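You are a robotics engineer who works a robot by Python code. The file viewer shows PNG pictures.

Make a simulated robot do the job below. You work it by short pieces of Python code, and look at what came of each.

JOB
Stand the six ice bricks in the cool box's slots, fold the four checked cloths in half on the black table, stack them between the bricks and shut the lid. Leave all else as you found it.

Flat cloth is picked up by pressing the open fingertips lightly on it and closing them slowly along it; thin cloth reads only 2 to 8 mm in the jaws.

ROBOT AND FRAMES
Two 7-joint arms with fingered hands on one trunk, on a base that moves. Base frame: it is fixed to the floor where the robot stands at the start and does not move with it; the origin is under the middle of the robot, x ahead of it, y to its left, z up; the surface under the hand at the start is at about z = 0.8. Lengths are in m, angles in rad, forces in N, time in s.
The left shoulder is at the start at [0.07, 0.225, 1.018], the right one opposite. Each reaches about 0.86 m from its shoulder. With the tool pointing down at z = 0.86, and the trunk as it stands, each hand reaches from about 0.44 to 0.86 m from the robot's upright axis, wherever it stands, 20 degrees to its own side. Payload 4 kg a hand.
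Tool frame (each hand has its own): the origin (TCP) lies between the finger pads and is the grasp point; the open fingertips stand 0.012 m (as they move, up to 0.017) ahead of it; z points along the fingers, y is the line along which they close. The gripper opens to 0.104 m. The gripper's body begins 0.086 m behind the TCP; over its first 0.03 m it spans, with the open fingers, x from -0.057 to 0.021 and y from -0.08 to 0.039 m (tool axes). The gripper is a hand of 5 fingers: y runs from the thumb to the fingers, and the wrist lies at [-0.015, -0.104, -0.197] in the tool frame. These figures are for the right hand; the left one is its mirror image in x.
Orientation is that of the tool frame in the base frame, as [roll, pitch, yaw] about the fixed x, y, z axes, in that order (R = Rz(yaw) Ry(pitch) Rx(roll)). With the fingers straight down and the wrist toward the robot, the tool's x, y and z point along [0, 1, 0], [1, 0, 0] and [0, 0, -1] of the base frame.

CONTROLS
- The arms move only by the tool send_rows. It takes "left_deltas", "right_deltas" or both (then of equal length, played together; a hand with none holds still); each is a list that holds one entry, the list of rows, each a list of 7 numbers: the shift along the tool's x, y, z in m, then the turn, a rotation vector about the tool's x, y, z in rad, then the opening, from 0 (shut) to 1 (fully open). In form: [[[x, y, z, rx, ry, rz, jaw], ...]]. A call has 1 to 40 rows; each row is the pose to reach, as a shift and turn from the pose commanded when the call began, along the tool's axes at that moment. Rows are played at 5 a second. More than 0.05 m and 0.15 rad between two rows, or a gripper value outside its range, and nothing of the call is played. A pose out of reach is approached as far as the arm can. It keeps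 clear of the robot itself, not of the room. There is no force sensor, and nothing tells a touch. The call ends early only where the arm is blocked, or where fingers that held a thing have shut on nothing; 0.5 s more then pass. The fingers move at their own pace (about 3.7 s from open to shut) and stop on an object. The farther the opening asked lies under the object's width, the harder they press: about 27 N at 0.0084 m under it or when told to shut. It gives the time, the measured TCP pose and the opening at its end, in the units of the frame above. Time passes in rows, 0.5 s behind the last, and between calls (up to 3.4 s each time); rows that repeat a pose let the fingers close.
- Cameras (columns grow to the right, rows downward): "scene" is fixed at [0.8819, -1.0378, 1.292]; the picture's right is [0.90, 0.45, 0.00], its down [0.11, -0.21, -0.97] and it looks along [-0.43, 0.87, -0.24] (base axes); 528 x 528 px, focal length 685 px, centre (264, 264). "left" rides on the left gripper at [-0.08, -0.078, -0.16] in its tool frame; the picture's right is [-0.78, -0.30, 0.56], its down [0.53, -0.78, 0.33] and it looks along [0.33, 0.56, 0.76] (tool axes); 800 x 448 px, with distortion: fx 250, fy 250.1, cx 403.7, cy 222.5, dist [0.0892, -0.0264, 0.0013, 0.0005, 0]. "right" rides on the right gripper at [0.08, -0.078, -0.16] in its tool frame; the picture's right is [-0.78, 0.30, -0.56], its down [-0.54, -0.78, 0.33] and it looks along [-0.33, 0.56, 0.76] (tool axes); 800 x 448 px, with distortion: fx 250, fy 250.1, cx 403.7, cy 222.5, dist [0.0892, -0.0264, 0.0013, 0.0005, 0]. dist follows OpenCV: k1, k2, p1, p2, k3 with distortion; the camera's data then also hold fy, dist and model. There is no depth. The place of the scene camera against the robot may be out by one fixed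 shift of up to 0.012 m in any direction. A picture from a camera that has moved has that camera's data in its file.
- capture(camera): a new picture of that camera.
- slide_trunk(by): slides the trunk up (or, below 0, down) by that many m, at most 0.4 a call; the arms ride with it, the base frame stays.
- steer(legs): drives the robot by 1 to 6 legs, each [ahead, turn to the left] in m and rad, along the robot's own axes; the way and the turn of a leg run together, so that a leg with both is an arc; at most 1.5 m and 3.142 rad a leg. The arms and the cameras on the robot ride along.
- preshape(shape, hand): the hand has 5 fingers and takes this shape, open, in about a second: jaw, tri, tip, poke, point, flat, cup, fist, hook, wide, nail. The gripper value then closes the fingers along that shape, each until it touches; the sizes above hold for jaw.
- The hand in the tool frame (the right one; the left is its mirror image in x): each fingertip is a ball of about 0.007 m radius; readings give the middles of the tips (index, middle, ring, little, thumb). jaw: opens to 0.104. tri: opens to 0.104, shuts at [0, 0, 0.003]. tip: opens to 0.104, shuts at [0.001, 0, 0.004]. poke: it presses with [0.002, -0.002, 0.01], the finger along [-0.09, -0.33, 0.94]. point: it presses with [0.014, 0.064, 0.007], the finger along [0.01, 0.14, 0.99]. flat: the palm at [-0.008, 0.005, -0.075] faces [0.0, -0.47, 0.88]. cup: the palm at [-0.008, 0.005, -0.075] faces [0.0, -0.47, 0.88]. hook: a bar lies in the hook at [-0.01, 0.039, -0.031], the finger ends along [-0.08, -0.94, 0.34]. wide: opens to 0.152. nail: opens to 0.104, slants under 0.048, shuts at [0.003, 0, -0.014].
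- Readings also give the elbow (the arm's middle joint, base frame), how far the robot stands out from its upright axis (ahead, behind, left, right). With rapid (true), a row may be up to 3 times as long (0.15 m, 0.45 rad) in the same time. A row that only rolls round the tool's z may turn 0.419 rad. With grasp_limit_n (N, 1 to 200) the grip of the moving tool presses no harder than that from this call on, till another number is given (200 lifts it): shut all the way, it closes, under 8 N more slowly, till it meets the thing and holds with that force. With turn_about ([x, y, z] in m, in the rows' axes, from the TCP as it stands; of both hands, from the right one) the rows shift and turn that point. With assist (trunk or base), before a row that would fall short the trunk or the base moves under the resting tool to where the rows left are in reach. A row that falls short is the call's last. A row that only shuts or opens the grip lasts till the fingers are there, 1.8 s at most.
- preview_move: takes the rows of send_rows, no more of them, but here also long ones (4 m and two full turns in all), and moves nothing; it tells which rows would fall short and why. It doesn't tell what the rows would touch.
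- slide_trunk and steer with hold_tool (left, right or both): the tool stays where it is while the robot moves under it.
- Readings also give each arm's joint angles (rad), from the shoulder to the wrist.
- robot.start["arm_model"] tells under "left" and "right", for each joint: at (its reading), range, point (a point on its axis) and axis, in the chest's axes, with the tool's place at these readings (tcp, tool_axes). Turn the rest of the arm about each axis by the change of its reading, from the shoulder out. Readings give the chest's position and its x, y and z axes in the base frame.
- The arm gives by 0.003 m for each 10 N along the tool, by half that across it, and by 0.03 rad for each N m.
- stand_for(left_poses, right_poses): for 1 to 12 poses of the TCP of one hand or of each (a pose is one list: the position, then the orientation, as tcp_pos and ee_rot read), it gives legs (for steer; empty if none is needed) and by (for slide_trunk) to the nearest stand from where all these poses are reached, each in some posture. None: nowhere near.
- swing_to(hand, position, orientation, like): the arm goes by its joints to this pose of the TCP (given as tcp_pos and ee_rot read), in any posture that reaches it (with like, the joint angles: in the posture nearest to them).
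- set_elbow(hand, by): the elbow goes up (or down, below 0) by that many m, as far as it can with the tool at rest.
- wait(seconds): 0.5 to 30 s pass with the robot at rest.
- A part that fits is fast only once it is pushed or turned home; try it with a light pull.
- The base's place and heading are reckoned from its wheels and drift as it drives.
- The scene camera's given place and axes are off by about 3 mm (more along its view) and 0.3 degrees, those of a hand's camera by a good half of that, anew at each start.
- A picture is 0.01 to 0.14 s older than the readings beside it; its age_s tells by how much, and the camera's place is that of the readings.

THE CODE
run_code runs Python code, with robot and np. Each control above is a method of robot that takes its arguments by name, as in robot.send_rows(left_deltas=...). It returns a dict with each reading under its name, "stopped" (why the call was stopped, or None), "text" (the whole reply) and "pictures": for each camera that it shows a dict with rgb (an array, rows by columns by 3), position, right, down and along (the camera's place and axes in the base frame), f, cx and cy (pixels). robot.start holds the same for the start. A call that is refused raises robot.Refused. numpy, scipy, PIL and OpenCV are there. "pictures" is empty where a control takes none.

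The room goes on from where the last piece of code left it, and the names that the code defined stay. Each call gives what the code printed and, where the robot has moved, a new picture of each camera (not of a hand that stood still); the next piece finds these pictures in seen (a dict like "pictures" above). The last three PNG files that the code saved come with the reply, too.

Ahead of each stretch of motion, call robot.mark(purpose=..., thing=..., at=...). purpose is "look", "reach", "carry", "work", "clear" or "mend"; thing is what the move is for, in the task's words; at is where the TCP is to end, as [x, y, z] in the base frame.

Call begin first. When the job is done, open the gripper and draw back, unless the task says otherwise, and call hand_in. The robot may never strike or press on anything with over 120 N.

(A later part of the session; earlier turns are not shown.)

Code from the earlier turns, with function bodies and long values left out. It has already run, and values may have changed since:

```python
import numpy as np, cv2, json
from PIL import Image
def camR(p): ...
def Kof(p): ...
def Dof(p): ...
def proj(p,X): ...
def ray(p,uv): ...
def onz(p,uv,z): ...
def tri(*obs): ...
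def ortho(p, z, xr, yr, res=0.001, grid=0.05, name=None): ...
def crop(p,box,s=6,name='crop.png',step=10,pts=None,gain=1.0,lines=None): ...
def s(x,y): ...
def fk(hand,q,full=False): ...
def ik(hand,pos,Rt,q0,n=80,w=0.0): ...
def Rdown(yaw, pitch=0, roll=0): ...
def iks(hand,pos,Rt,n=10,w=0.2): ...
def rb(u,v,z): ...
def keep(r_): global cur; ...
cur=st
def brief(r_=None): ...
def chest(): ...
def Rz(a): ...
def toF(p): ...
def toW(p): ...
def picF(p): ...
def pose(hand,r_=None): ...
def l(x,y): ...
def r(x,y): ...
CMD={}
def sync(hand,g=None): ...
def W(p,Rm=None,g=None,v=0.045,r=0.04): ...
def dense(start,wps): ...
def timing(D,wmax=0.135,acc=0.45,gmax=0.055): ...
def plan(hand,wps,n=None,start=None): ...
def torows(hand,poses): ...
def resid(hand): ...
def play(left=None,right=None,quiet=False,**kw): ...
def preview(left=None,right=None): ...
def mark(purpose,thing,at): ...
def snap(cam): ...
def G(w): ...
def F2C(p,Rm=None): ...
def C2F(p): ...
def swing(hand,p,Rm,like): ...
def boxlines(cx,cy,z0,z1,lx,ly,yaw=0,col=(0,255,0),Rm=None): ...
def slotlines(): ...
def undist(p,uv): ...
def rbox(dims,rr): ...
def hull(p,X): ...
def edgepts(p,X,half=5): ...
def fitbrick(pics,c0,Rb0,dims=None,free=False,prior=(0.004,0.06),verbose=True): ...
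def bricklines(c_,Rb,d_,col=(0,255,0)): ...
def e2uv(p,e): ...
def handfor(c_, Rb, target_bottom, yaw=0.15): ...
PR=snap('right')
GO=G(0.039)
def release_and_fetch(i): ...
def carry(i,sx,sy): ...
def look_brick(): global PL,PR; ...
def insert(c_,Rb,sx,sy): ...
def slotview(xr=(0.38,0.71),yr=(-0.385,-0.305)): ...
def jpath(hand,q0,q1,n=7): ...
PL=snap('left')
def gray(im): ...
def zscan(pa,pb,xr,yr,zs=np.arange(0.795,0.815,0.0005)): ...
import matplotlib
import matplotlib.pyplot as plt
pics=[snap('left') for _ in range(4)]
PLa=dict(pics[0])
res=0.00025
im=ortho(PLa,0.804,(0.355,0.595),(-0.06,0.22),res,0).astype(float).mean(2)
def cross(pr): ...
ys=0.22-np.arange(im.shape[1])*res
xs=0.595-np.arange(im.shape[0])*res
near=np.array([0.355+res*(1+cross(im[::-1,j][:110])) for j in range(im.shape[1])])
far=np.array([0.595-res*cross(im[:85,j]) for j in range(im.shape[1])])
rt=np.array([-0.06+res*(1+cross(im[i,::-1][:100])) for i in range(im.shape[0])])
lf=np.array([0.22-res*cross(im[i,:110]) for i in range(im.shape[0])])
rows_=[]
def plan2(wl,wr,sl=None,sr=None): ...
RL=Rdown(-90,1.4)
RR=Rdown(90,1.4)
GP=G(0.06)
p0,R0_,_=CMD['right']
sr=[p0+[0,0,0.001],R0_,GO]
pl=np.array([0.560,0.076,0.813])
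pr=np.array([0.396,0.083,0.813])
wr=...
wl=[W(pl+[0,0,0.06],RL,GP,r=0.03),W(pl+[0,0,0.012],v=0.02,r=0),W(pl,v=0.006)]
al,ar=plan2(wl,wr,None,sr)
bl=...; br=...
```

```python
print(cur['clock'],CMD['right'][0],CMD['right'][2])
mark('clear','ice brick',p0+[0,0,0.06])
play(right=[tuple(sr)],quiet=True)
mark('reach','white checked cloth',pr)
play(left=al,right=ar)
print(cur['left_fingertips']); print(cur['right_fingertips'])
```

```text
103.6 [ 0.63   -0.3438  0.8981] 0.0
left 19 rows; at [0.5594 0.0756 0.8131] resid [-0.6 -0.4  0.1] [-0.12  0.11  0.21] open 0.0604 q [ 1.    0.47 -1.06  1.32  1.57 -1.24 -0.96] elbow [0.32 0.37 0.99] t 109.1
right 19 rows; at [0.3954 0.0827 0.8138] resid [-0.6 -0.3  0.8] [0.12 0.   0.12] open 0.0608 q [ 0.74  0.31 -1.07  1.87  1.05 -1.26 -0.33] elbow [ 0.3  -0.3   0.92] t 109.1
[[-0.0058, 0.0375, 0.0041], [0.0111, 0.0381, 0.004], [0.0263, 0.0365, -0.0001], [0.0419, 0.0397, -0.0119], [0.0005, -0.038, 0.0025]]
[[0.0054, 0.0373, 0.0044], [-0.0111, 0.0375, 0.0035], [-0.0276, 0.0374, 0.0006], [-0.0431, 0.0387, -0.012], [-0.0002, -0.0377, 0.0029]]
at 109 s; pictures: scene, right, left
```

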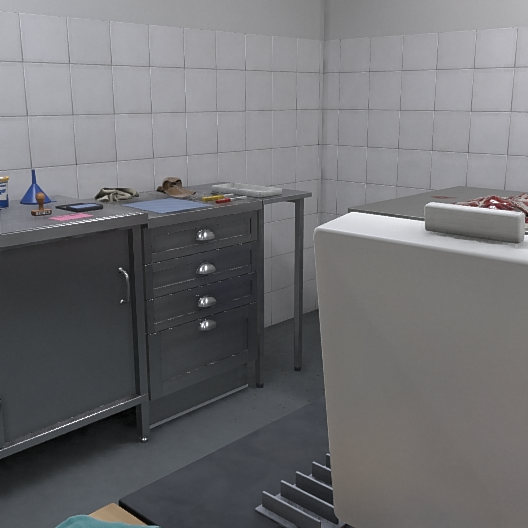

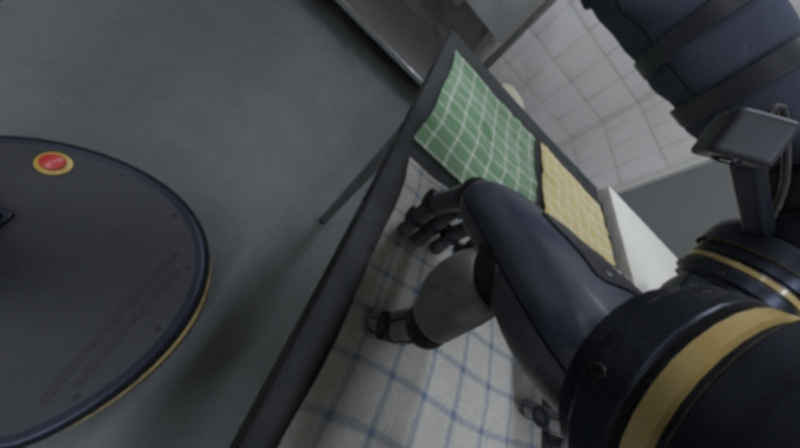

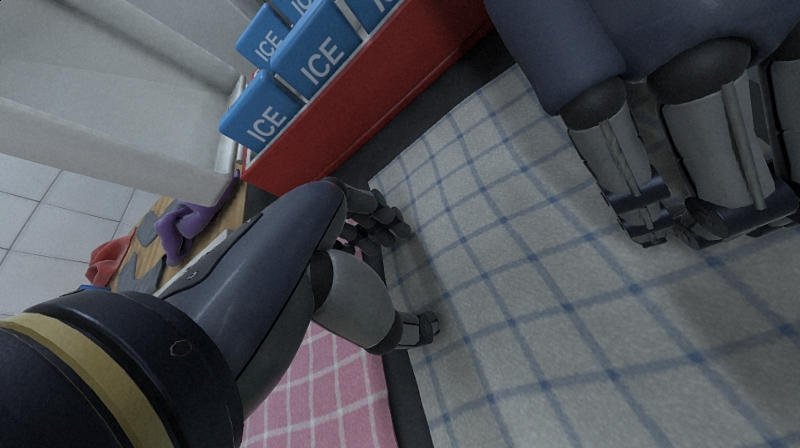

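```python
def closing(hand,dz=0.0,w0=None):
    p,Rm,g=CMD[hand]; ws=list(np.arange(g*0.104-0.004,0.0125,-0.004))+[0,0,0,0]
    return [(p+[0,0,dz],Rm,G(w)) for w in ws]
mark('work','white checked cloth',pr)
play(left=closing('left',-0.0007),right=closing('right'),grasp_limit_n=15)
print(cur['left_fingertips']); print(cur['right_fingertips'])
```

```text
left 15 rows; at [0.5596 0.0756 0.8129] resid [-0.4 -0.4  0.6] [-0.12  0.11  0.21] open 0.0 q [ 1.    0.47 -1.06  1.32  1.57 -1.23 -0.96] elbow [0.32 0.37 0.99] t 116.3
right 15 rows; at [0.3958 0.0827 0.8133] resid [-0.2 -0.3  0.3] [0.12 0.   0.12] open 0.0 q [ 0.74  0.31 -1.07  1.87  1.05 -1.26 -0.33] elbow [ 0.3  -0.3   0.92] t 116.3
[[-0.0029, 0.0011, 0.0032], [0.011, -0.0005, 0.0035], [0.0275, -0.0004, 0.0], [0.0429, 0.002, -0.0116], [0.0025, -0.0051, 0.0039]]
[[0.0042, 0.0019, 0.0028], [-0.0122, 0.0005, 0.0047], [-0.0269, -0.0012, -0.0001], [-0.0422, 0.0013, -0.0126], [-0.0028, -0.005, 0.0041]]
at 116 s; pictures: scene, right, left
```

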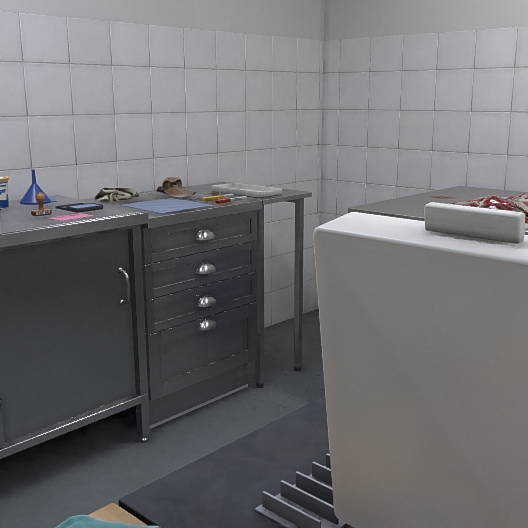

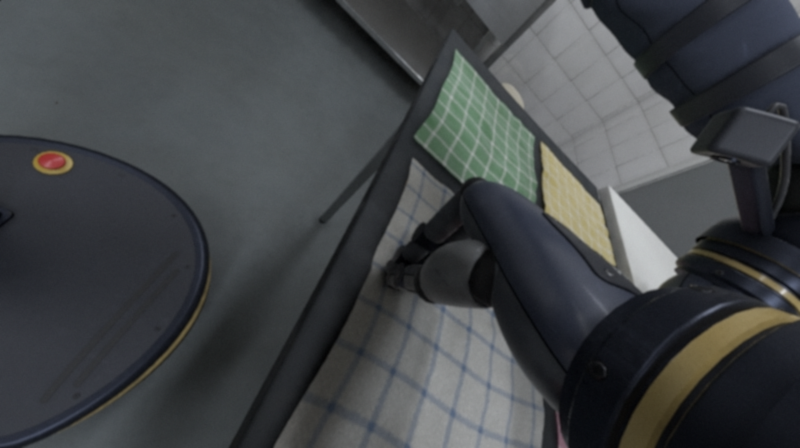

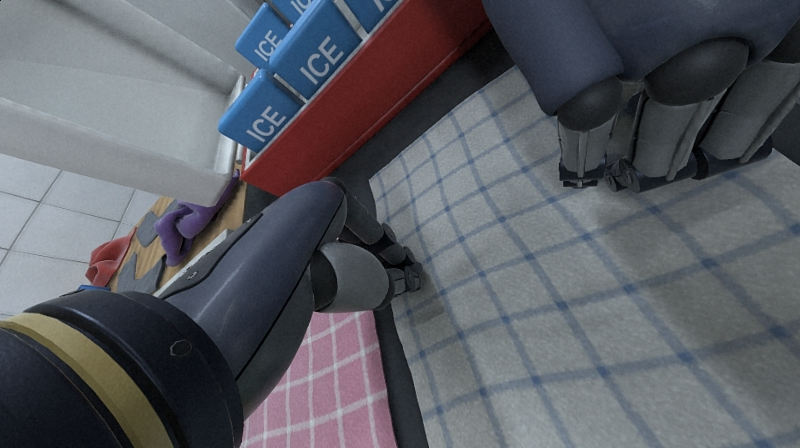

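```python
A_l=picF(seen['left']); A_r=picF(seen['right'])
a=ortho(PLa,0.804,(0.35,0.62),(-0.07,0.23),0.0005,0.02); b=ortho(A_l,0.804,(0.35,0.62),(-0.07,0.23),0.0005,0.02); c2=ortho(A_r,0.804,(0.35,0.62),(-0.07,0.23),0.0005,0.02)
Image.fromarray(np.hstack([a,b,c2])).save('o.png')
a=crop(A_l,(340,200,480,340),6,None,gain=1.5); b=crop(A_r,(330,200,470,340),6,None,gain=1.5)
Image.fromarray(np.hstack([a,b])).save('cr.png')
print(zscan(A_l,A_r,(0.47,0.52),(0.0,0.05)),zscan(A_l,PLa,(0.48,0.54),(0.08,0.14)),zscan(A_l,PLa,(0.61,0.68),(0.06,0.1)))
```

```text
(np.float64(0.8029999999999992), np.float32(0.511792)) (np.float64(0.8119999999999982), np.float32(0.5750894)) (np.float64(0.795), np.float32(0.28525016))
at 116 s; pictures: o.png, cr.png
```

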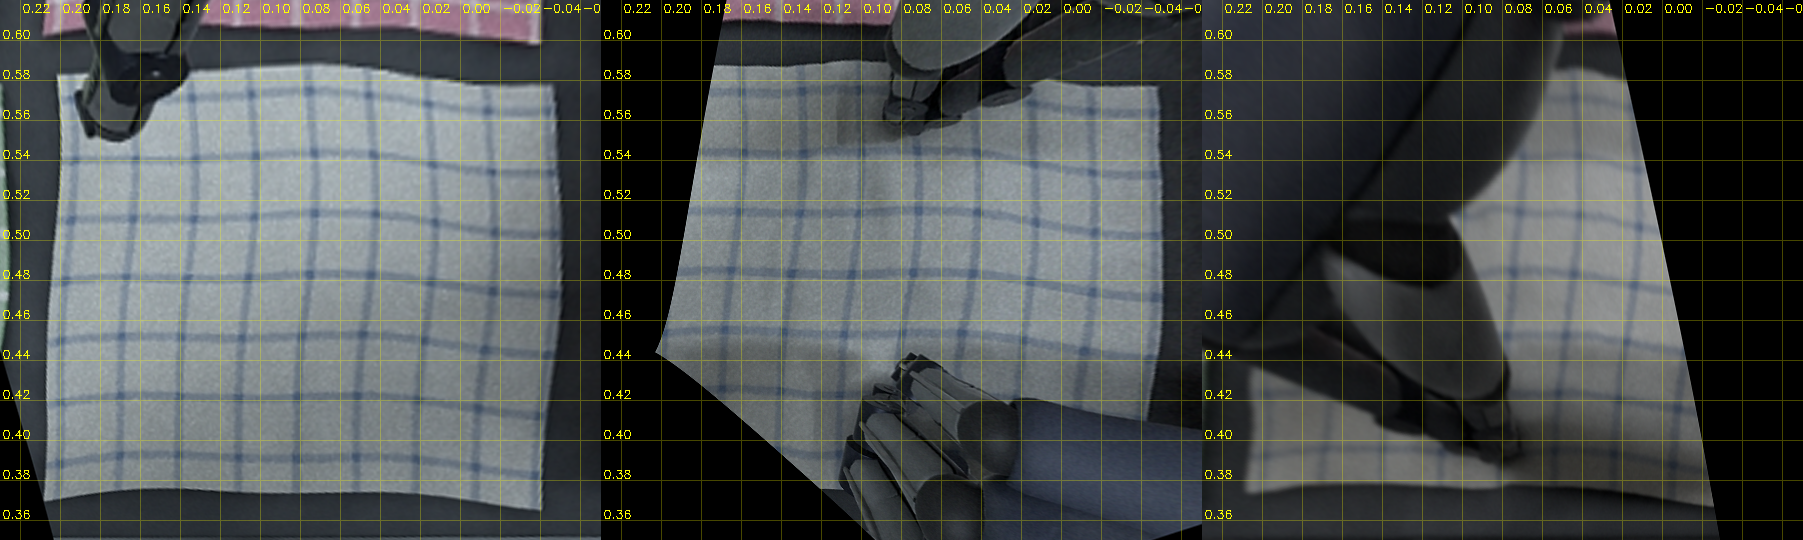

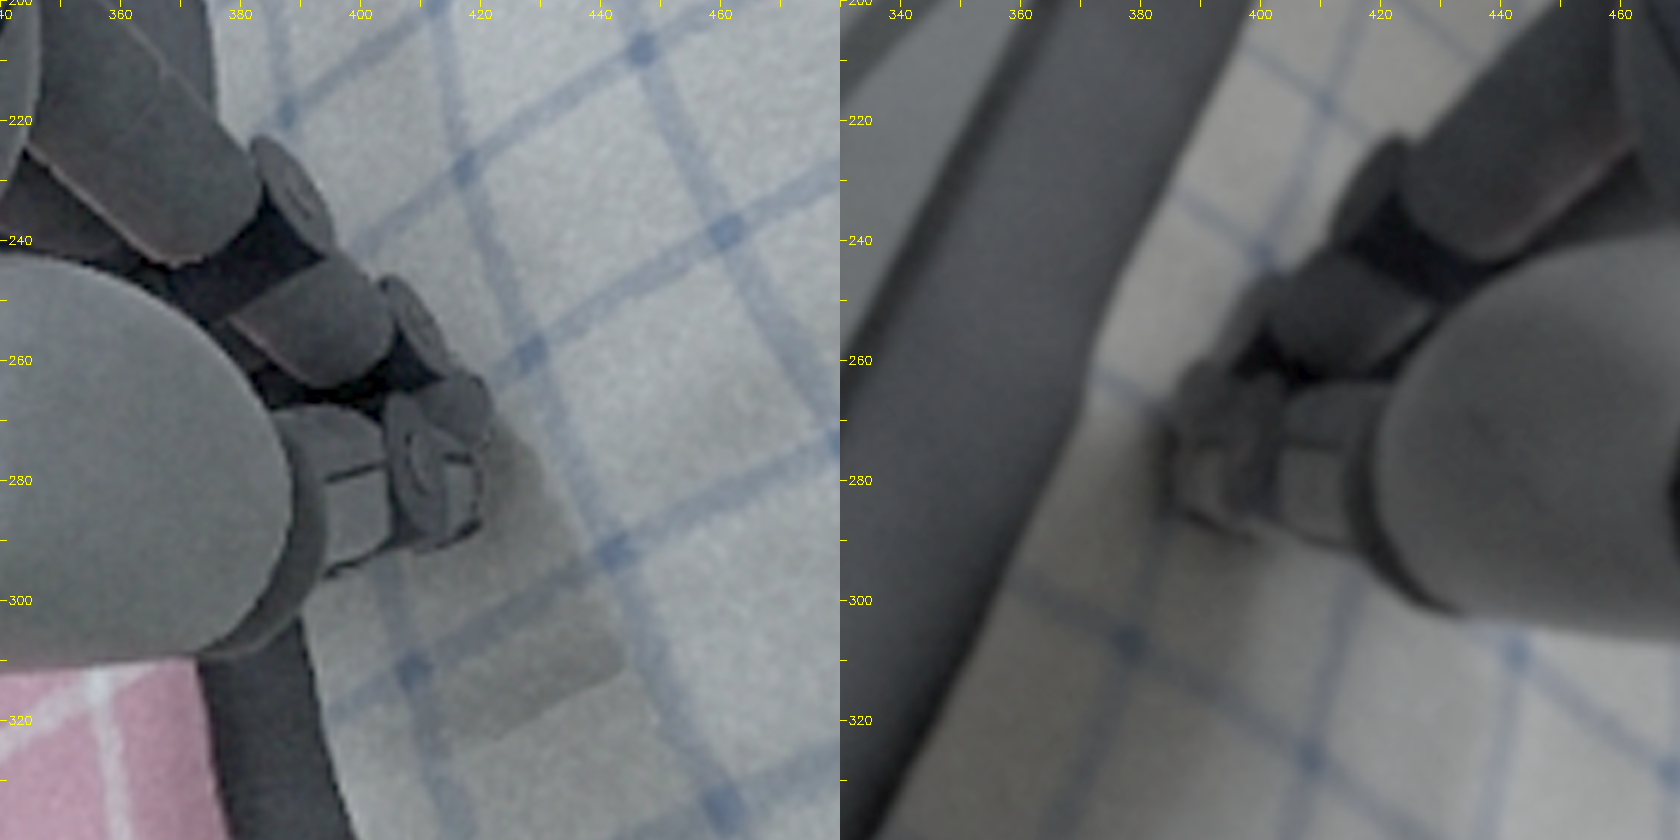

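```python
mark('mend','white checked cloth',pr)
pl=np.array([0.560,0.078,0.8102]); pr=np.array([0.397,0.082,0.8105])
al,ar=plan2([W(pl+[0,0,0.011],RL,0.15,r=0),W(pl+[0,0,0.011],RL,G(0.098),r=0),W(pl,v=0.005)],[W(pr+[0,0,0.011],RR,0.15,r=0),W(pr+[0,0,0.011],RR,G(0.098),r=0),W(pr,v=0.005)])
play(left=al,right=ar)
print(cur['left_fingertips']); print(cur['right_fingertips'])
def close_to(hand,w1,dz=0.0,step=0.004):
    p,Rm,g=CMD[hand]; n=int(np.ceil(abs(g*0.104-w1)/step)); return [(p+[0,0,dz*(k+1)/n],Rm,G(w)) for k,w in enumerate(np.linspace(g*0.104,w1,n+1)[1:])]
play(left=close_to('left',0.07),right=close_to('right',0.07))
print(cur['left_fingertips']); print(cur['right_fingertips'])
```

```text
left 21 rows; at [0.5594 0.0774 0.8115] resid [-0.6 -0.6  1.3] [-0.01 -0.    0.21] open 0.096 q [ 1.02  0.48 -1.08  1.32  1.58 -1.22 -0.97] elbow [0.32 0.37 1.  ] t 124.2
right 21 rows; at [0.3968 0.0821 0.8118] resid [-0.2  0.1  1.3] [ 0.01 -0.11  0.12] open 0.096 q [ 0.74  0.32 -1.07  1.86  1.05 -1.26 -0.33] elbow [ 0.3  -0.3   0.92] t 124.2
[[-0.0052, 0.0555, 0.0032], [0.0109, 0.0562, 0.0043], [0.0277, 0.056, 0.0015], [0.0423, 0.0522, -0.016], [0.0011, -0.0571, 0.0025]]
[[0.0058, 0.0557, 0.004], [-0.0114, 0.0565, 0.0041], [-0.0283, 0.0562, -0.0008], [-0.0431, 0.0548, -0.0176], [0.0002, -0.0569, 0.0016]]
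left 7 rows; at [0.5595 0.0771 0.8115] resid [-0.5 -0.9  1.3] [-0.01 -0.    0.21] open 0.044 q [ 1.02  0.48 -1.08  1.32  1.58 -1.22 -0.97] elbow [0.32 0.37 1.  ] t 126.5
right 7 rows; at [0.3974 0.0802 0.8129] resid [ 0.4 -1.8  2.4] [-0.28 -0.23  0.  ] open 0.0468 q [ 0.75  0.32 -1.07  1.86  1.05 -1.27 -0.33] elbow [ 0.3  -0.3   0.92] t 126.5
[[-0.0051, 0.0302, 0.0037], [0.0116, 0.0307, 0.0032], [0.0281, 0.0299, 0.0013], [0.0428, 0.0299, -0.0118], [0.0001, -0.0216, 0.0016]]
[[0.0063, 0.0282, 0.0039], [-0.0115, 0.0328, 0.0026], [-0.0266, 0.0292, 0.0003], [-0.0433, 0.0312, -0.0125], [-0.0009, -0.029, 0.0031]]
at 127 s; pictures: scene, right, left
```

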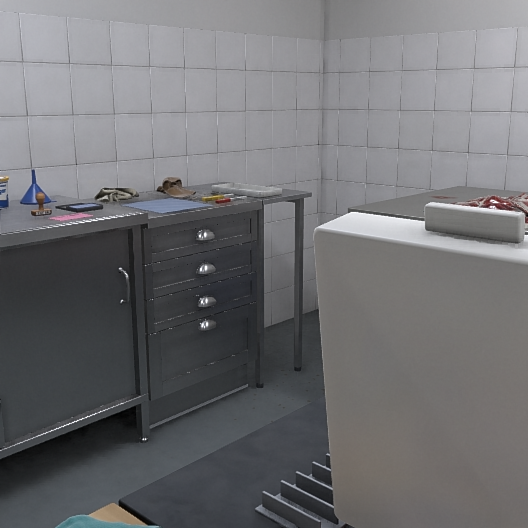

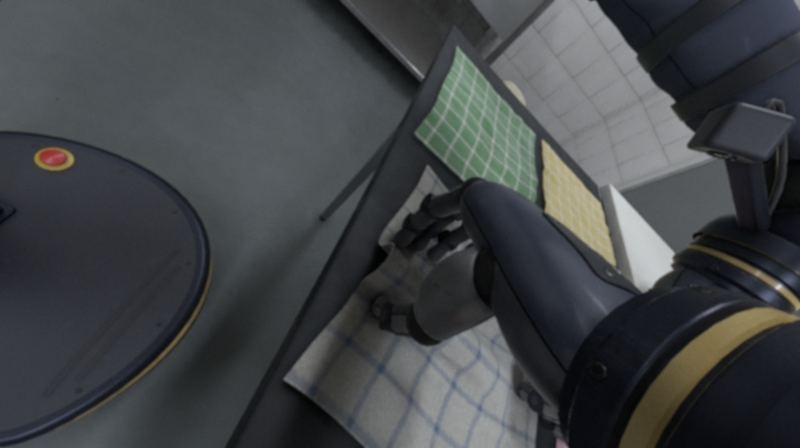

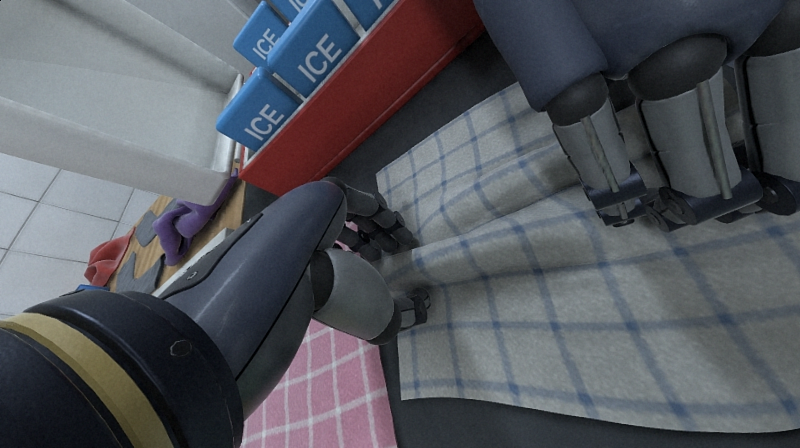

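```python
B_l=picF(seen['left']); B_r=picF(seen['right'])
mark('work','white checked cloth',pr)
def close_rest(hand,dz):
    p,Rm,g=CMD[hand]; w0=min(g*0.104,cur[hand+'_gripper_width']); ws=list(np.linspace(w0-0.004,0.013,8))+[0,0,0,0]
    return [(p+[0,0,dz*min(1,(k+1)/8)],Rm,G(w)) for k,w in enumerate(ws)]
play(left=close_rest('left',0.001),right=close_rest('right',0.0015))
print(cur['left_fingertips']); print(cur['right_fingertips'])
C_l=snap('left'); C_r=snap('right')
Image.fromarray(np.hstack([ortho(P_,0.804,(0.35,0.62),(-0.07,0.23),0.0005,0.02) for P_ in(B_l,C_l,C_r)])).save('o.png')
```

```text
left 12 rows; at [0.5598 0.078  0.8116] resid [-0.2  0.   0.4] [-0.12  0.11  0.21] open 0.0116 q [ 1.01  0.48 -1.08  1.32  1.59 -1.22 -0.97] elbow [0.32 0.37 1.  ] t 129.9
right 12 rows; at [0.3974 0.0819 0.8125] resid [ 0.4 -0.1  0.5] [ 0.12 -0.11  0.12] open 0.008 q [ 0.74  0.32 -1.07  1.86  1.06 -1.26 -0.34] elbow [ 0.3  -0.3   0.92] t 129.9
[[-0.0055, 0.0118, 0.0022], [0.011, 0.0123, 0.0023], [0.0281, 0.0087, -0.001], [0.043, 0.012, -0.0121], [-0.002, -0.0016, -0.0005]]
[[0.0056, 0.0116, 0.0041], [-0.0112, 0.0103, 0.0029], [-0.0276, 0.007, -0.0001], [-0.0431, 0.0091, -0.0119], [0.0008, -0.0018, 0.0]]
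at 130 s; pictures: scene, right, left, o.png
```

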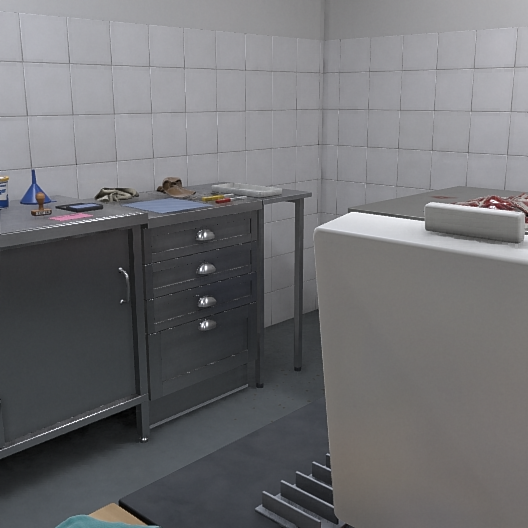

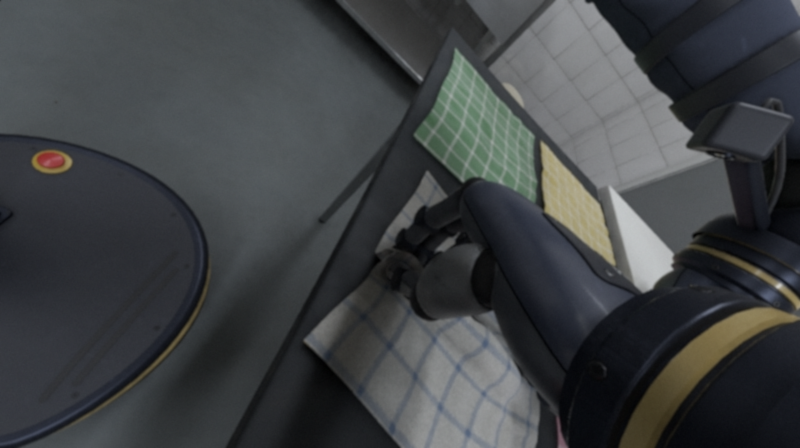

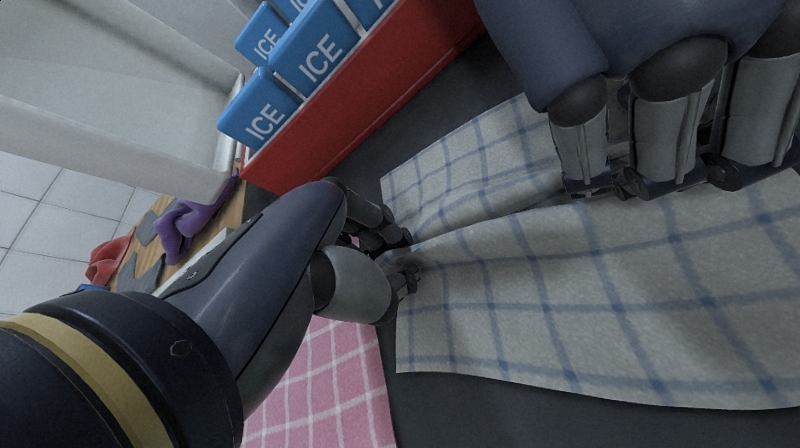

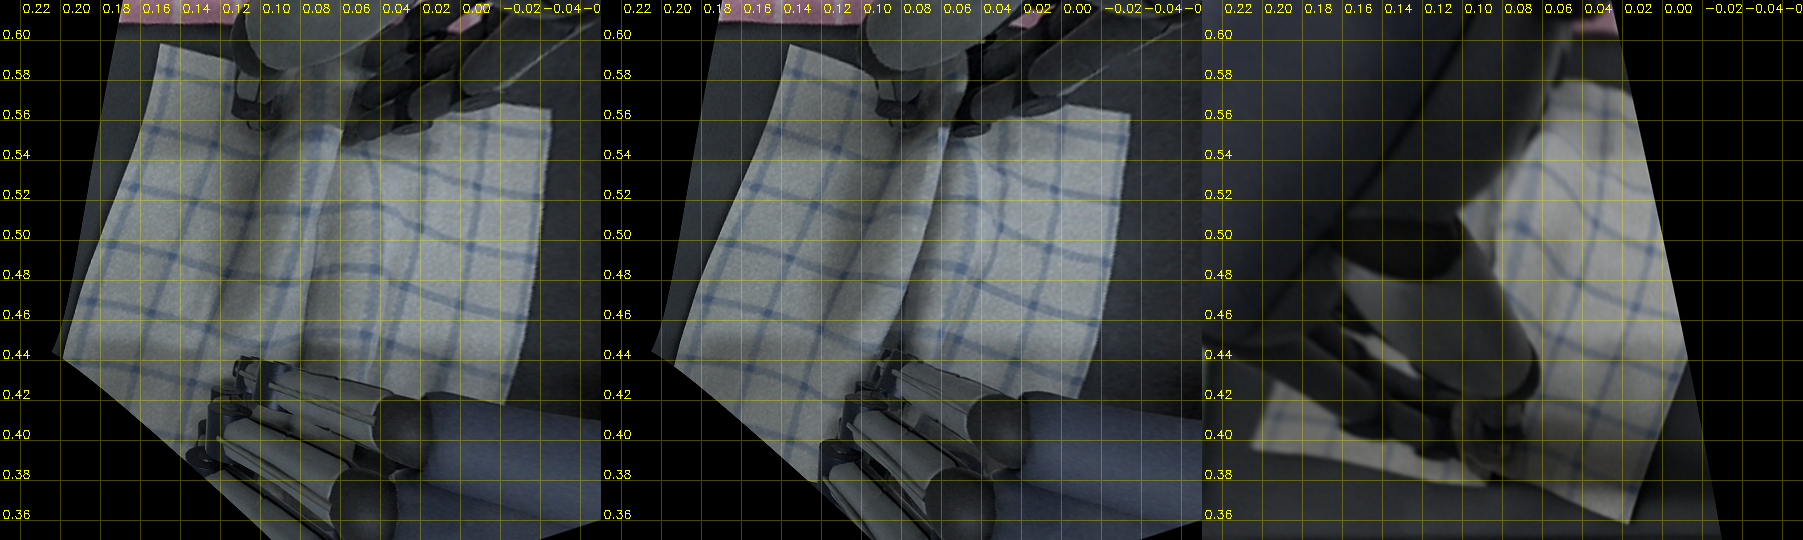

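```python
mark('mend','white checked cloth',pr)
RL=Rdown(-90,0.6); RR=Rdown(90,0.6)
def open_on(hand,w1,z,Rm=None,step=0.005):
    p,R0_,g=CMD[hand]; w0=max(g*0.104,cur[hand+'_gripper_width']); n=int(np.ceil((w1-w0)/step)); q=p.copy(); q[2]=z
    return [(q,R0_ if Rm is None else Rm,G(w)) for w in np.linspace(w0,w1,n+1)[1:]]
play(left=open_on('left',0.098,0.8108,RL),right=open_on('right',0.098,0.8111,RR))
print(cur['left_fingertips']); print(cur['right_fingertips'])
def both(xr=(0.35,0.62),yr=(-0.07,0.23),z=0.804,res=0.0004):
    global PL,PR
    PL=snap('left'); PR=snap('right')
    Image.fromarray(np.hstack([ortho(P_,z,xr,yr,res,0.02) for P_ in(PL,PR)])).save('o.png')
both()
```

```text
left 18 rows; at [0.5594 0.0785 0.8116] resid [-0.6  0.5  0.8] [-0.41 -0.    0.21] open 0.0988 q [ 1.02  0.48 -1.08  1.32  1.58 -1.23 -0.96] elbow [0.32 0.37 1.  ] t 137.0
right 18 rows; at [0.3968 0.0818 0.8118] resid [-0.2 -0.2  0.7] [ 0.18 -0.11  0.12] open 0.0992 q [ 0.75  0.31 -1.07  1.86  1.05 -1.27 -0.33] elbow [ 0.3  -0.3   0.92] t 137.0
[[-0.0057, 0.0551, 0.0038], [0.0111, 0.056, 0.0044], [0.0281, 0.0551, 0.0011], [0.0424, 0.0551, -0.0179], [-0.0002, -0.0581, 0.0027]]
[[0.0069, 0.056, 0.0034], [-0.0108, 0.0599, 0.0032], [-0.0281, 0.0566, 0.0012], [-0.0428, 0.0541, -0.0177], [-0.0005, -0.0573, 0.0014]]
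at 137 s; pictures: scene, right, left, o.png
```

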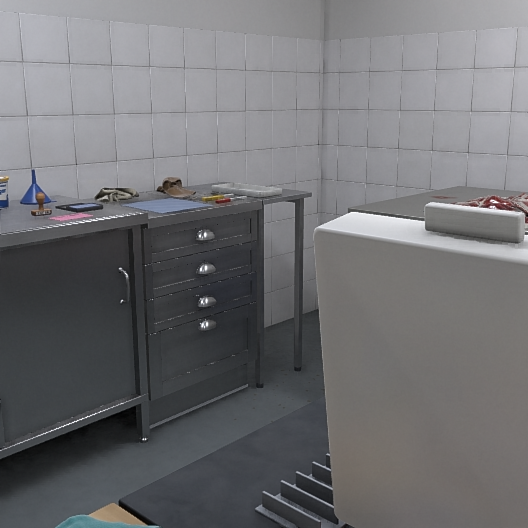

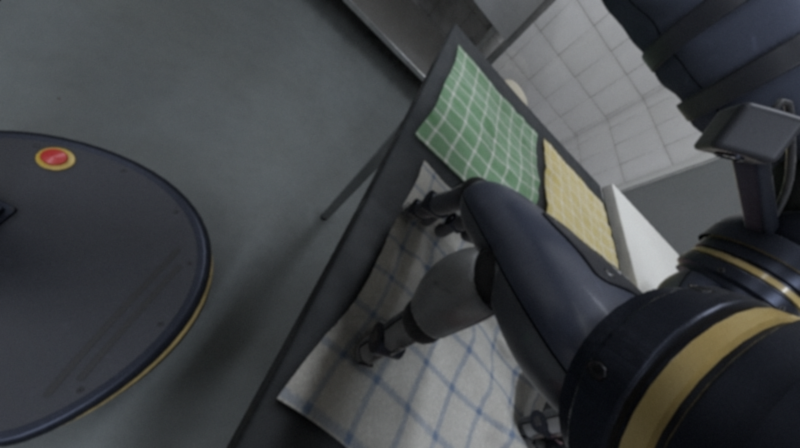

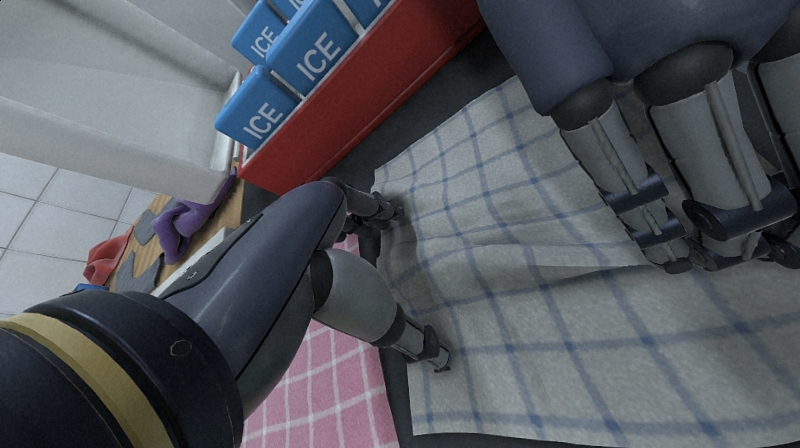

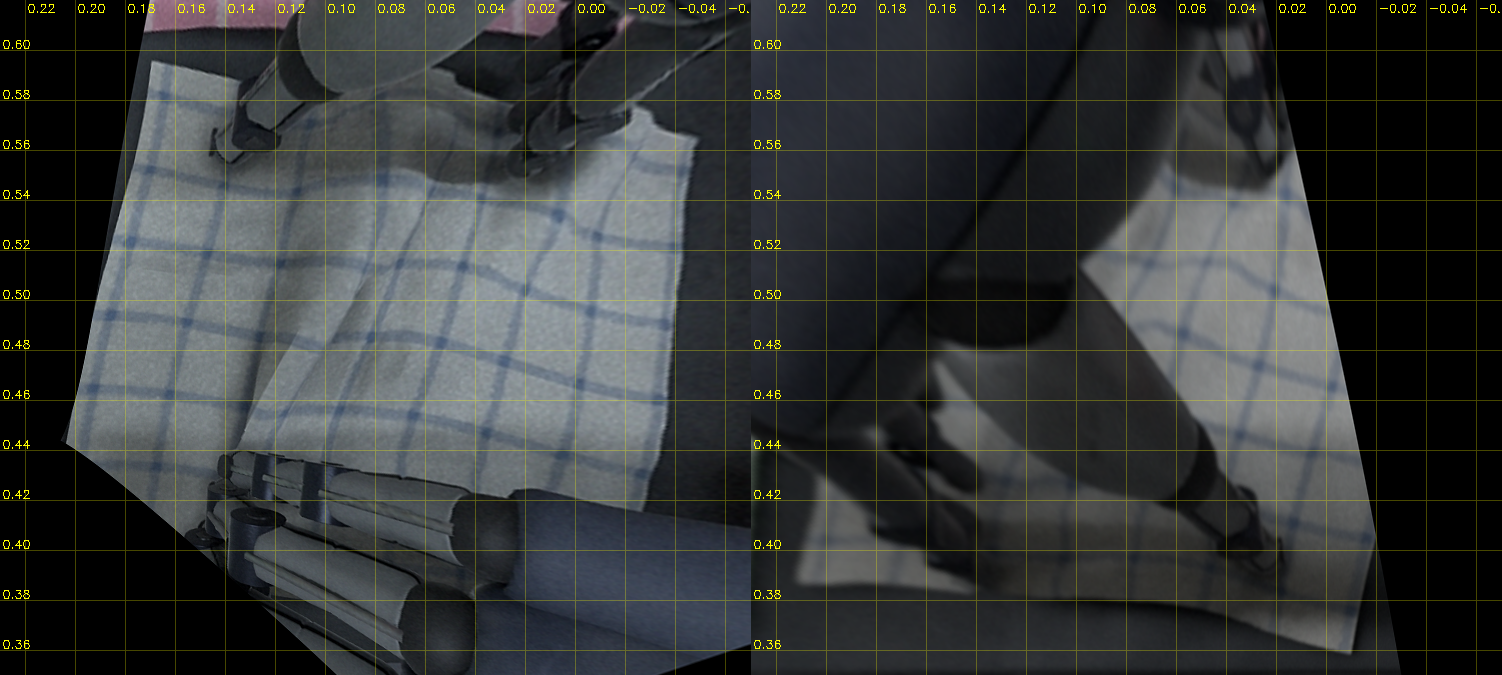

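```python
RL=Rdown(-97.5,0.5); RR=Rdown(83,0.5)
pl=np.array([0.556,0.061,0.8110]); pr=np.array([0.401,0.0965,0.8113])
a0,b0=CMD['left'][0],CMD['right'][0]
al,ar=plan2([W(a0+[0,0,0.02],v=0.012,r=0.008),W(pl+[0,0,0.02],RL,v=0.012,r=0.008),W(pl,v=0.007)],[W(b0+[0,0,0.02],v=0.012,r=0.008),W(pr+[0,0,0.02],RR,v=0.012,r=0.008),W(pr,v=0.007)])
play(left=al,right=ar)
both(); Image.open('o.png').save('o1.png')
play(left=close_to('left',0.062),right=close_to('right',0.062))
print(cur['left_fingertips']); print(cur['right_fingertips'])
both()
```

```text
left 7 rows; at [0.5558 0.0606 0.8117] resid [-0.2 -0.4  0.7] [-0.28  0.04  0.2 ] open 0.0972 q [ 1.04  0.41 -1.09  1.25  1.6  -1.29 -1.08] elbow [0.33 0.35 1.  ] t 138.9
right 7 rows; at [0.4008 0.0962 0.812 ] resid [-0.2 -0.3  0.7] [ 0.28 -0.03  0.07] open 0.0952 q [ 0.74  0.27 -1.08  1.86  0.94 -1.27 -0.18] elbow [ 0.3  -0.29  0.92] t 138.9
left 9 rows; at [0.5556 0.0606 0.812 ] resid [-0.4 -0.4  1. ] [-0.12 -0.1  -0.2 ] open 0.0644 q [ 1.04  0.41 -1.09  1.25  1.6  -1.3  -1.08] elbow [0.33 0.35 1.  ] t 143.6
right 9 rows; at [0.4012 0.0961 0.8124] resid [ 0.2 -0.4  1.1] [ 0.09 -0.13  0.13] open 0.038 q [ 0.74  0.27 -1.08  1.86  0.94 -1.27 -0.18] elbow [ 0.3  -0.29  0.92] t 143.6
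[[-0.0062, 0.0377, 0.0046], [0.0117, 0.0384, 0.004], [0.0271, 0.0374, 0.0011], [0.0434, 0.0379, -0.0109], [-0.0004, -0.0419, 0.0024]]
[[0.0067, 0.0235, 0.0029], [-0.0112, 0.0254, 0.0019], [-0.028, 0.0216, -0.0005], [-0.0432, 0.0229, -0.0122], [-0.0001, -0.0248, 0.0018]]
at 144 s; pictures: scene, right, left, o1.png, o.png
```

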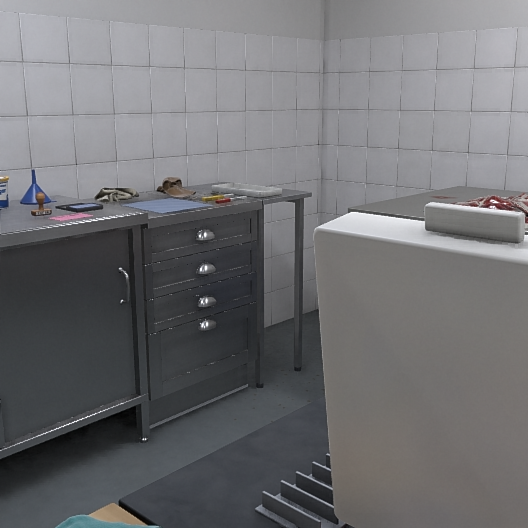

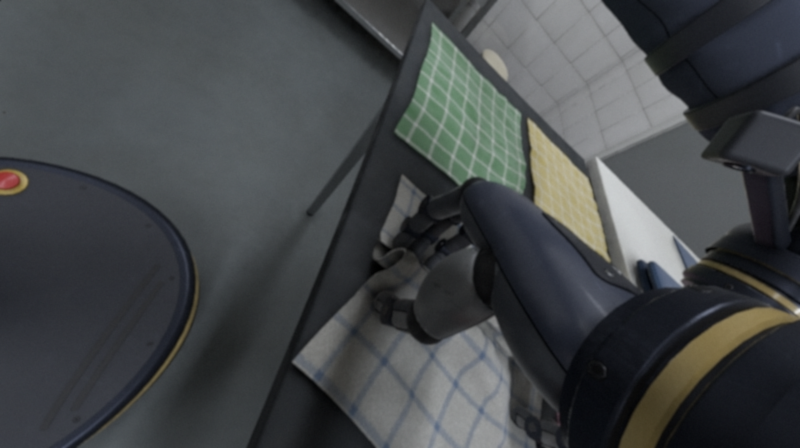

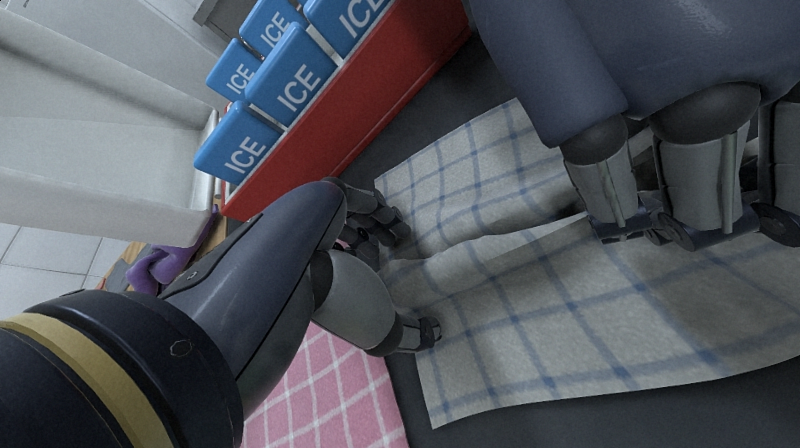

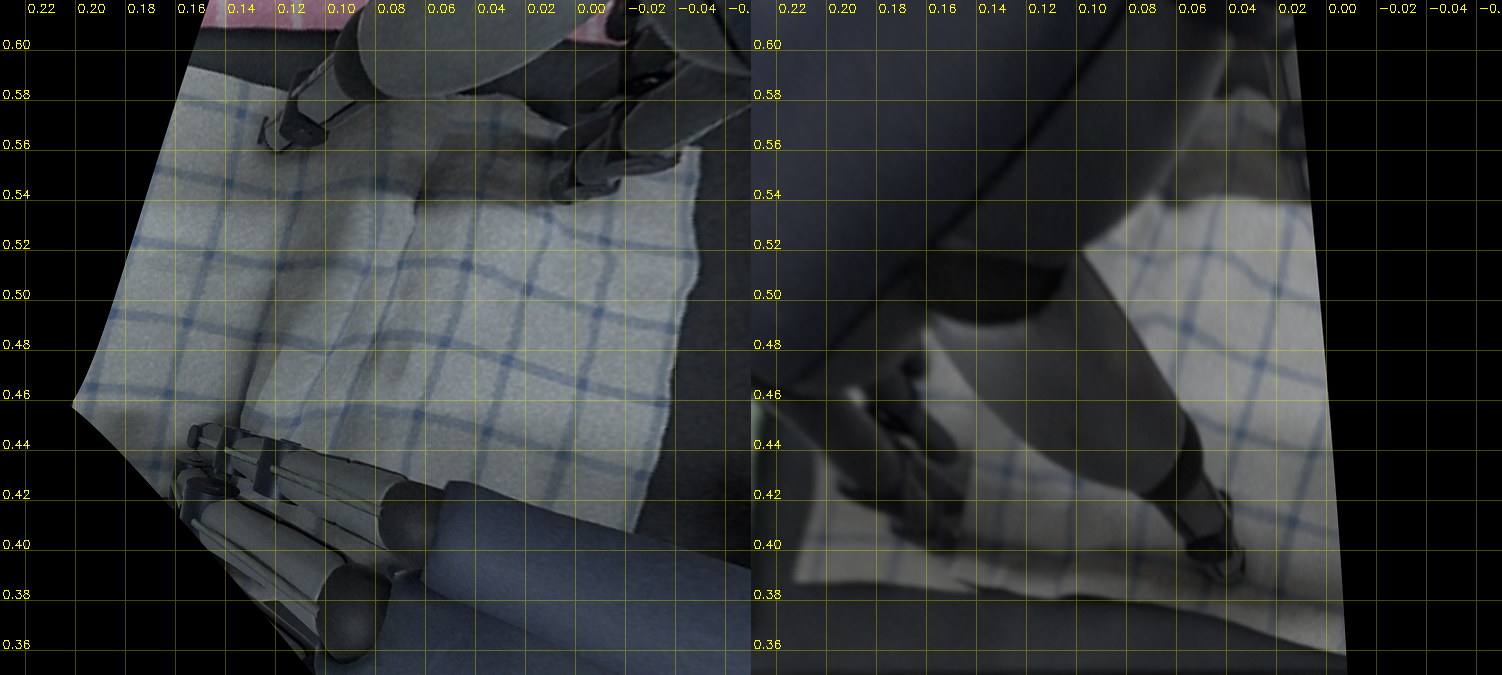

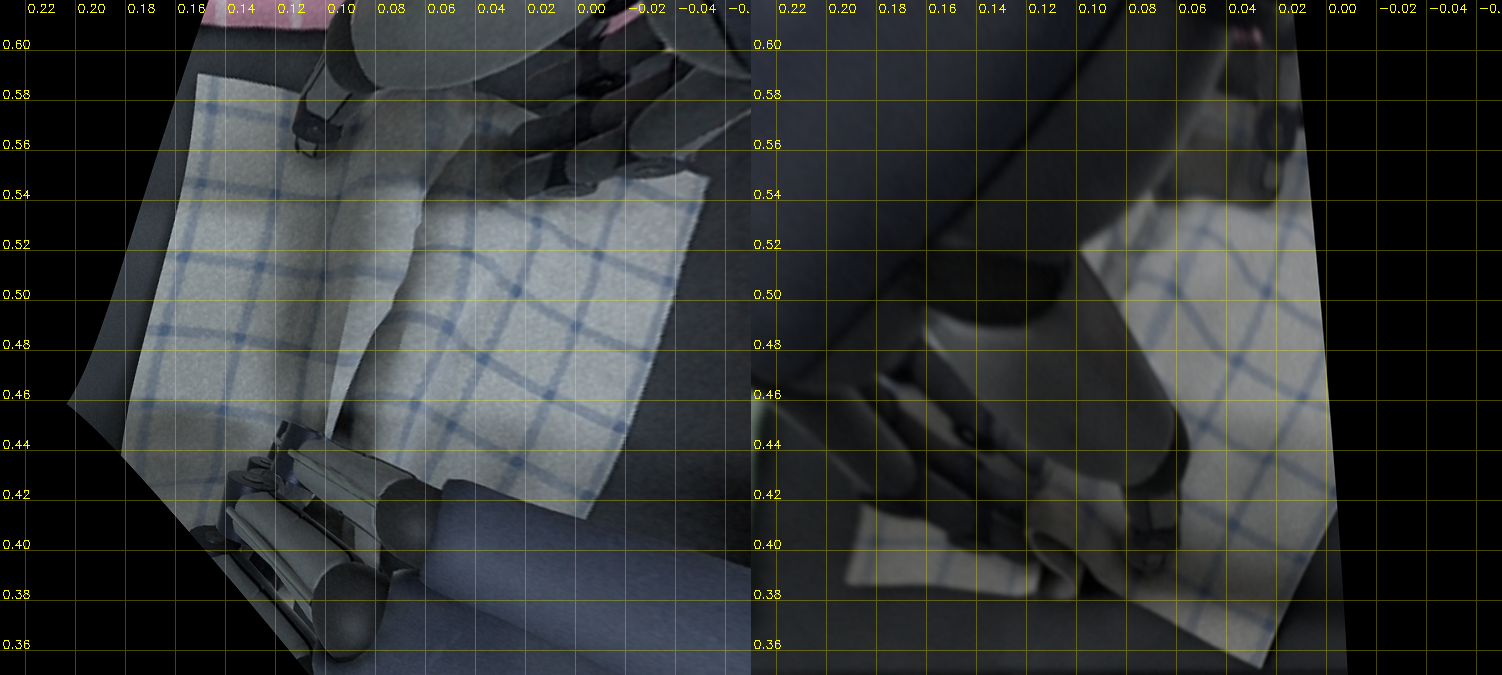

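```python
mark('work','white checked cloth',pr)
CMD_l=CMD['left']
def close_rest(hand,dz,Rm=None,step=0.004):
    p,R0_,g=CMD[hand]; w0=min(g*0.104,cur[hand+'_gripper_width']); n=max(2,int(np.ceil((w0-0.013)/step))); ws=list(np.linspace(w0,0.013,n+1)[1:])+[0,0,0,0]
    return [(p+[0,0,dz*min(1,(k+1)/n)],R0_ if Rm is None else Rm,G(w)) for k,w in enumerate(ws)]
play(left=close_rest('left',0.0003,Rdown(-97.5,-0.8)),right=close_rest('right',0.0006))
print(cur['left_fingertips']); print(cur['right_fingertips'])
both()
```

```text
left 17 rows; at [0.5556 0.0608 0.8124] resid [-0.4 -0.2  1.1] [ 0.08 -0.13 -0.09] open 0.0084 q [ 1.05  0.4  -1.1   1.26  1.58 -1.3  -1.06] elbow [0.34 0.35 1.  ] t 150.9
right 17 rows; at [0.4016 0.0963 0.8151] resid [ 0.6 -0.2  3.2] [ 0.26 -0.15  0.01] open 0.0 q [ 0.74  0.27 -1.08  1.86  0.94 -1.27 -0.18] elbow [ 0.3  -0.29  0.92] t 150.9
[[-0.0059, 0.0115, 0.0041], [0.0107, 0.0114, 0.0029], [0.0274, 0.0076, 0.0009], [0.0424, 0.0095, -0.0123], [-0.0015, -0.0031, -0.0003]]
[[0.0093, 0.0036, 0.005], [-0.0104, 0.0053, 0.0063], [-0.0284, 0.0003, 0.0012], [-0.043, 0.0019, -0.0116], [0.0002, -0.0072, 0.0046]]
at 151 s; pictures: scene, right, left, o.png
```

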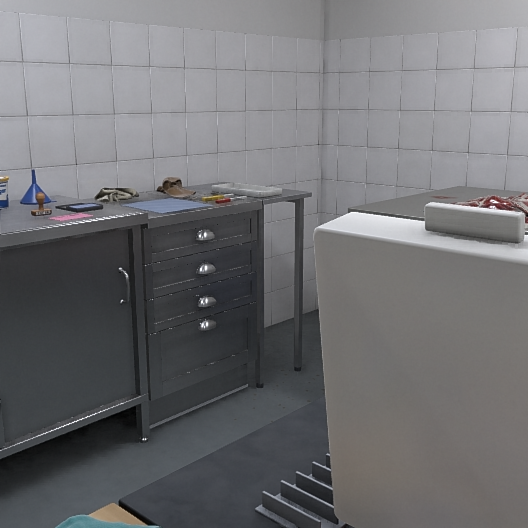

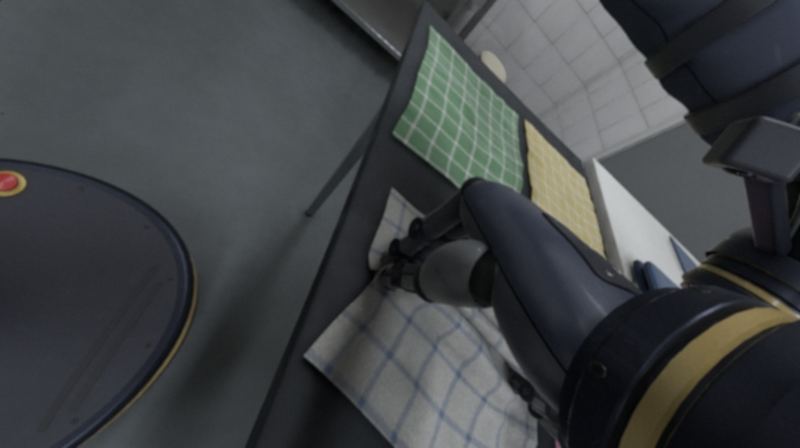

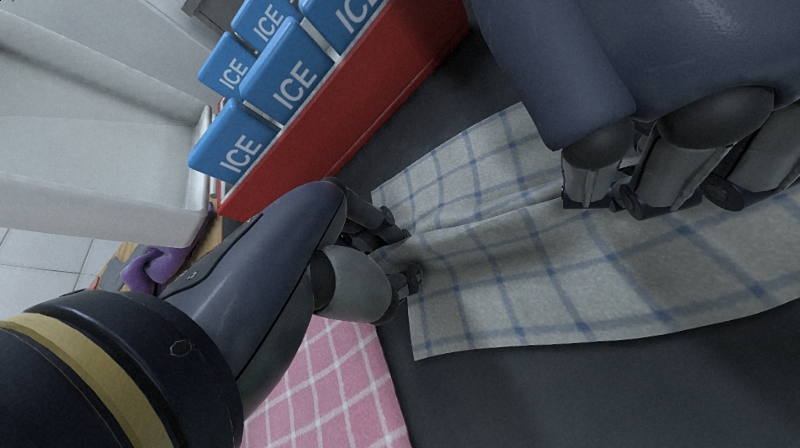

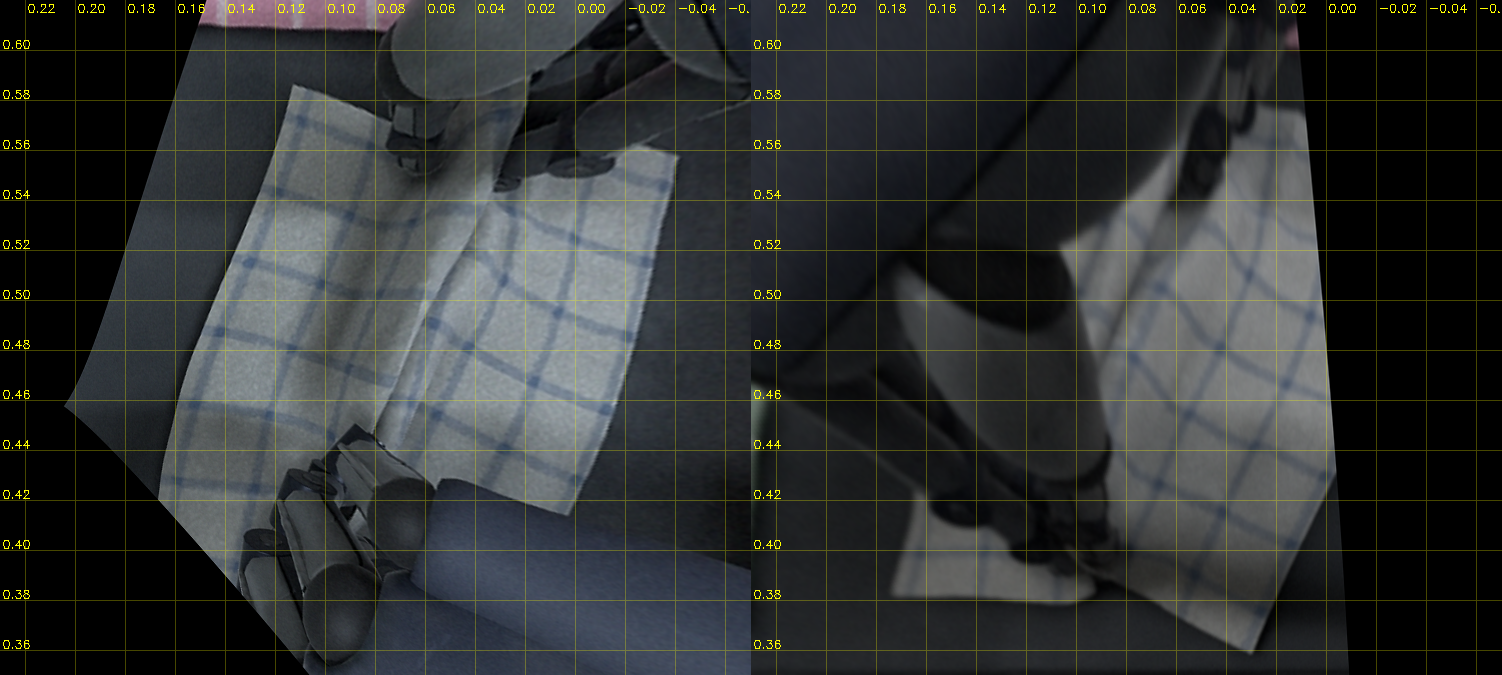

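```python
a0,b0=CMD['left'][0].copy(),CMD['right'][0].copy()
al,ar=plan2([W(a0+[0,0.003,0.05],v=0.012)],[W(b0+[0,-0.003,0.05],v=0.012)])
play(left=al,right=ar)
print(cur['left_fingertips']); print(cur['right_fingertips'])
```

```text
left 5 rows; at [0.5561 0.0633 0.8615] resid [ 0.1 -0.7  0.2] [ 0.08 -0.13 -0.09] open 0.008 q [ 1.11  0.42 -1.07  1.32  1.61 -1.37 -0.99] elbow [0.34 0.35 1.02] t 152.4
right 5 rows; at [0.4014 0.0936 0.8619] resid [ 0.4  0.1 -0. ] [ 0.22 -0.03  0.13] open 0.0 q [ 0.82  0.26 -1.03  1.92  1.   -1.37 -0.11] elbow [ 0.32 -0.29  0.93] t 152.4
[[-0.0059, 0.0115, 0.0041], [0.0107, 0.0114, 0.0029], [0.0281, 0.0064, 0.0006], [0.043, 0.0079, -0.012], [-0.0013, -0.0027, -0.0008]]
[[0.0089, 0.0041, 0.0046], [-0.0104, 0.0053, 0.0063], [-0.0284, 0.0003, 0.0012], [-0.043, 0.0019, -0.0116], [0.0003, -0.0054, 0.004]]
at 152 s; pictures: scene, right, left
```

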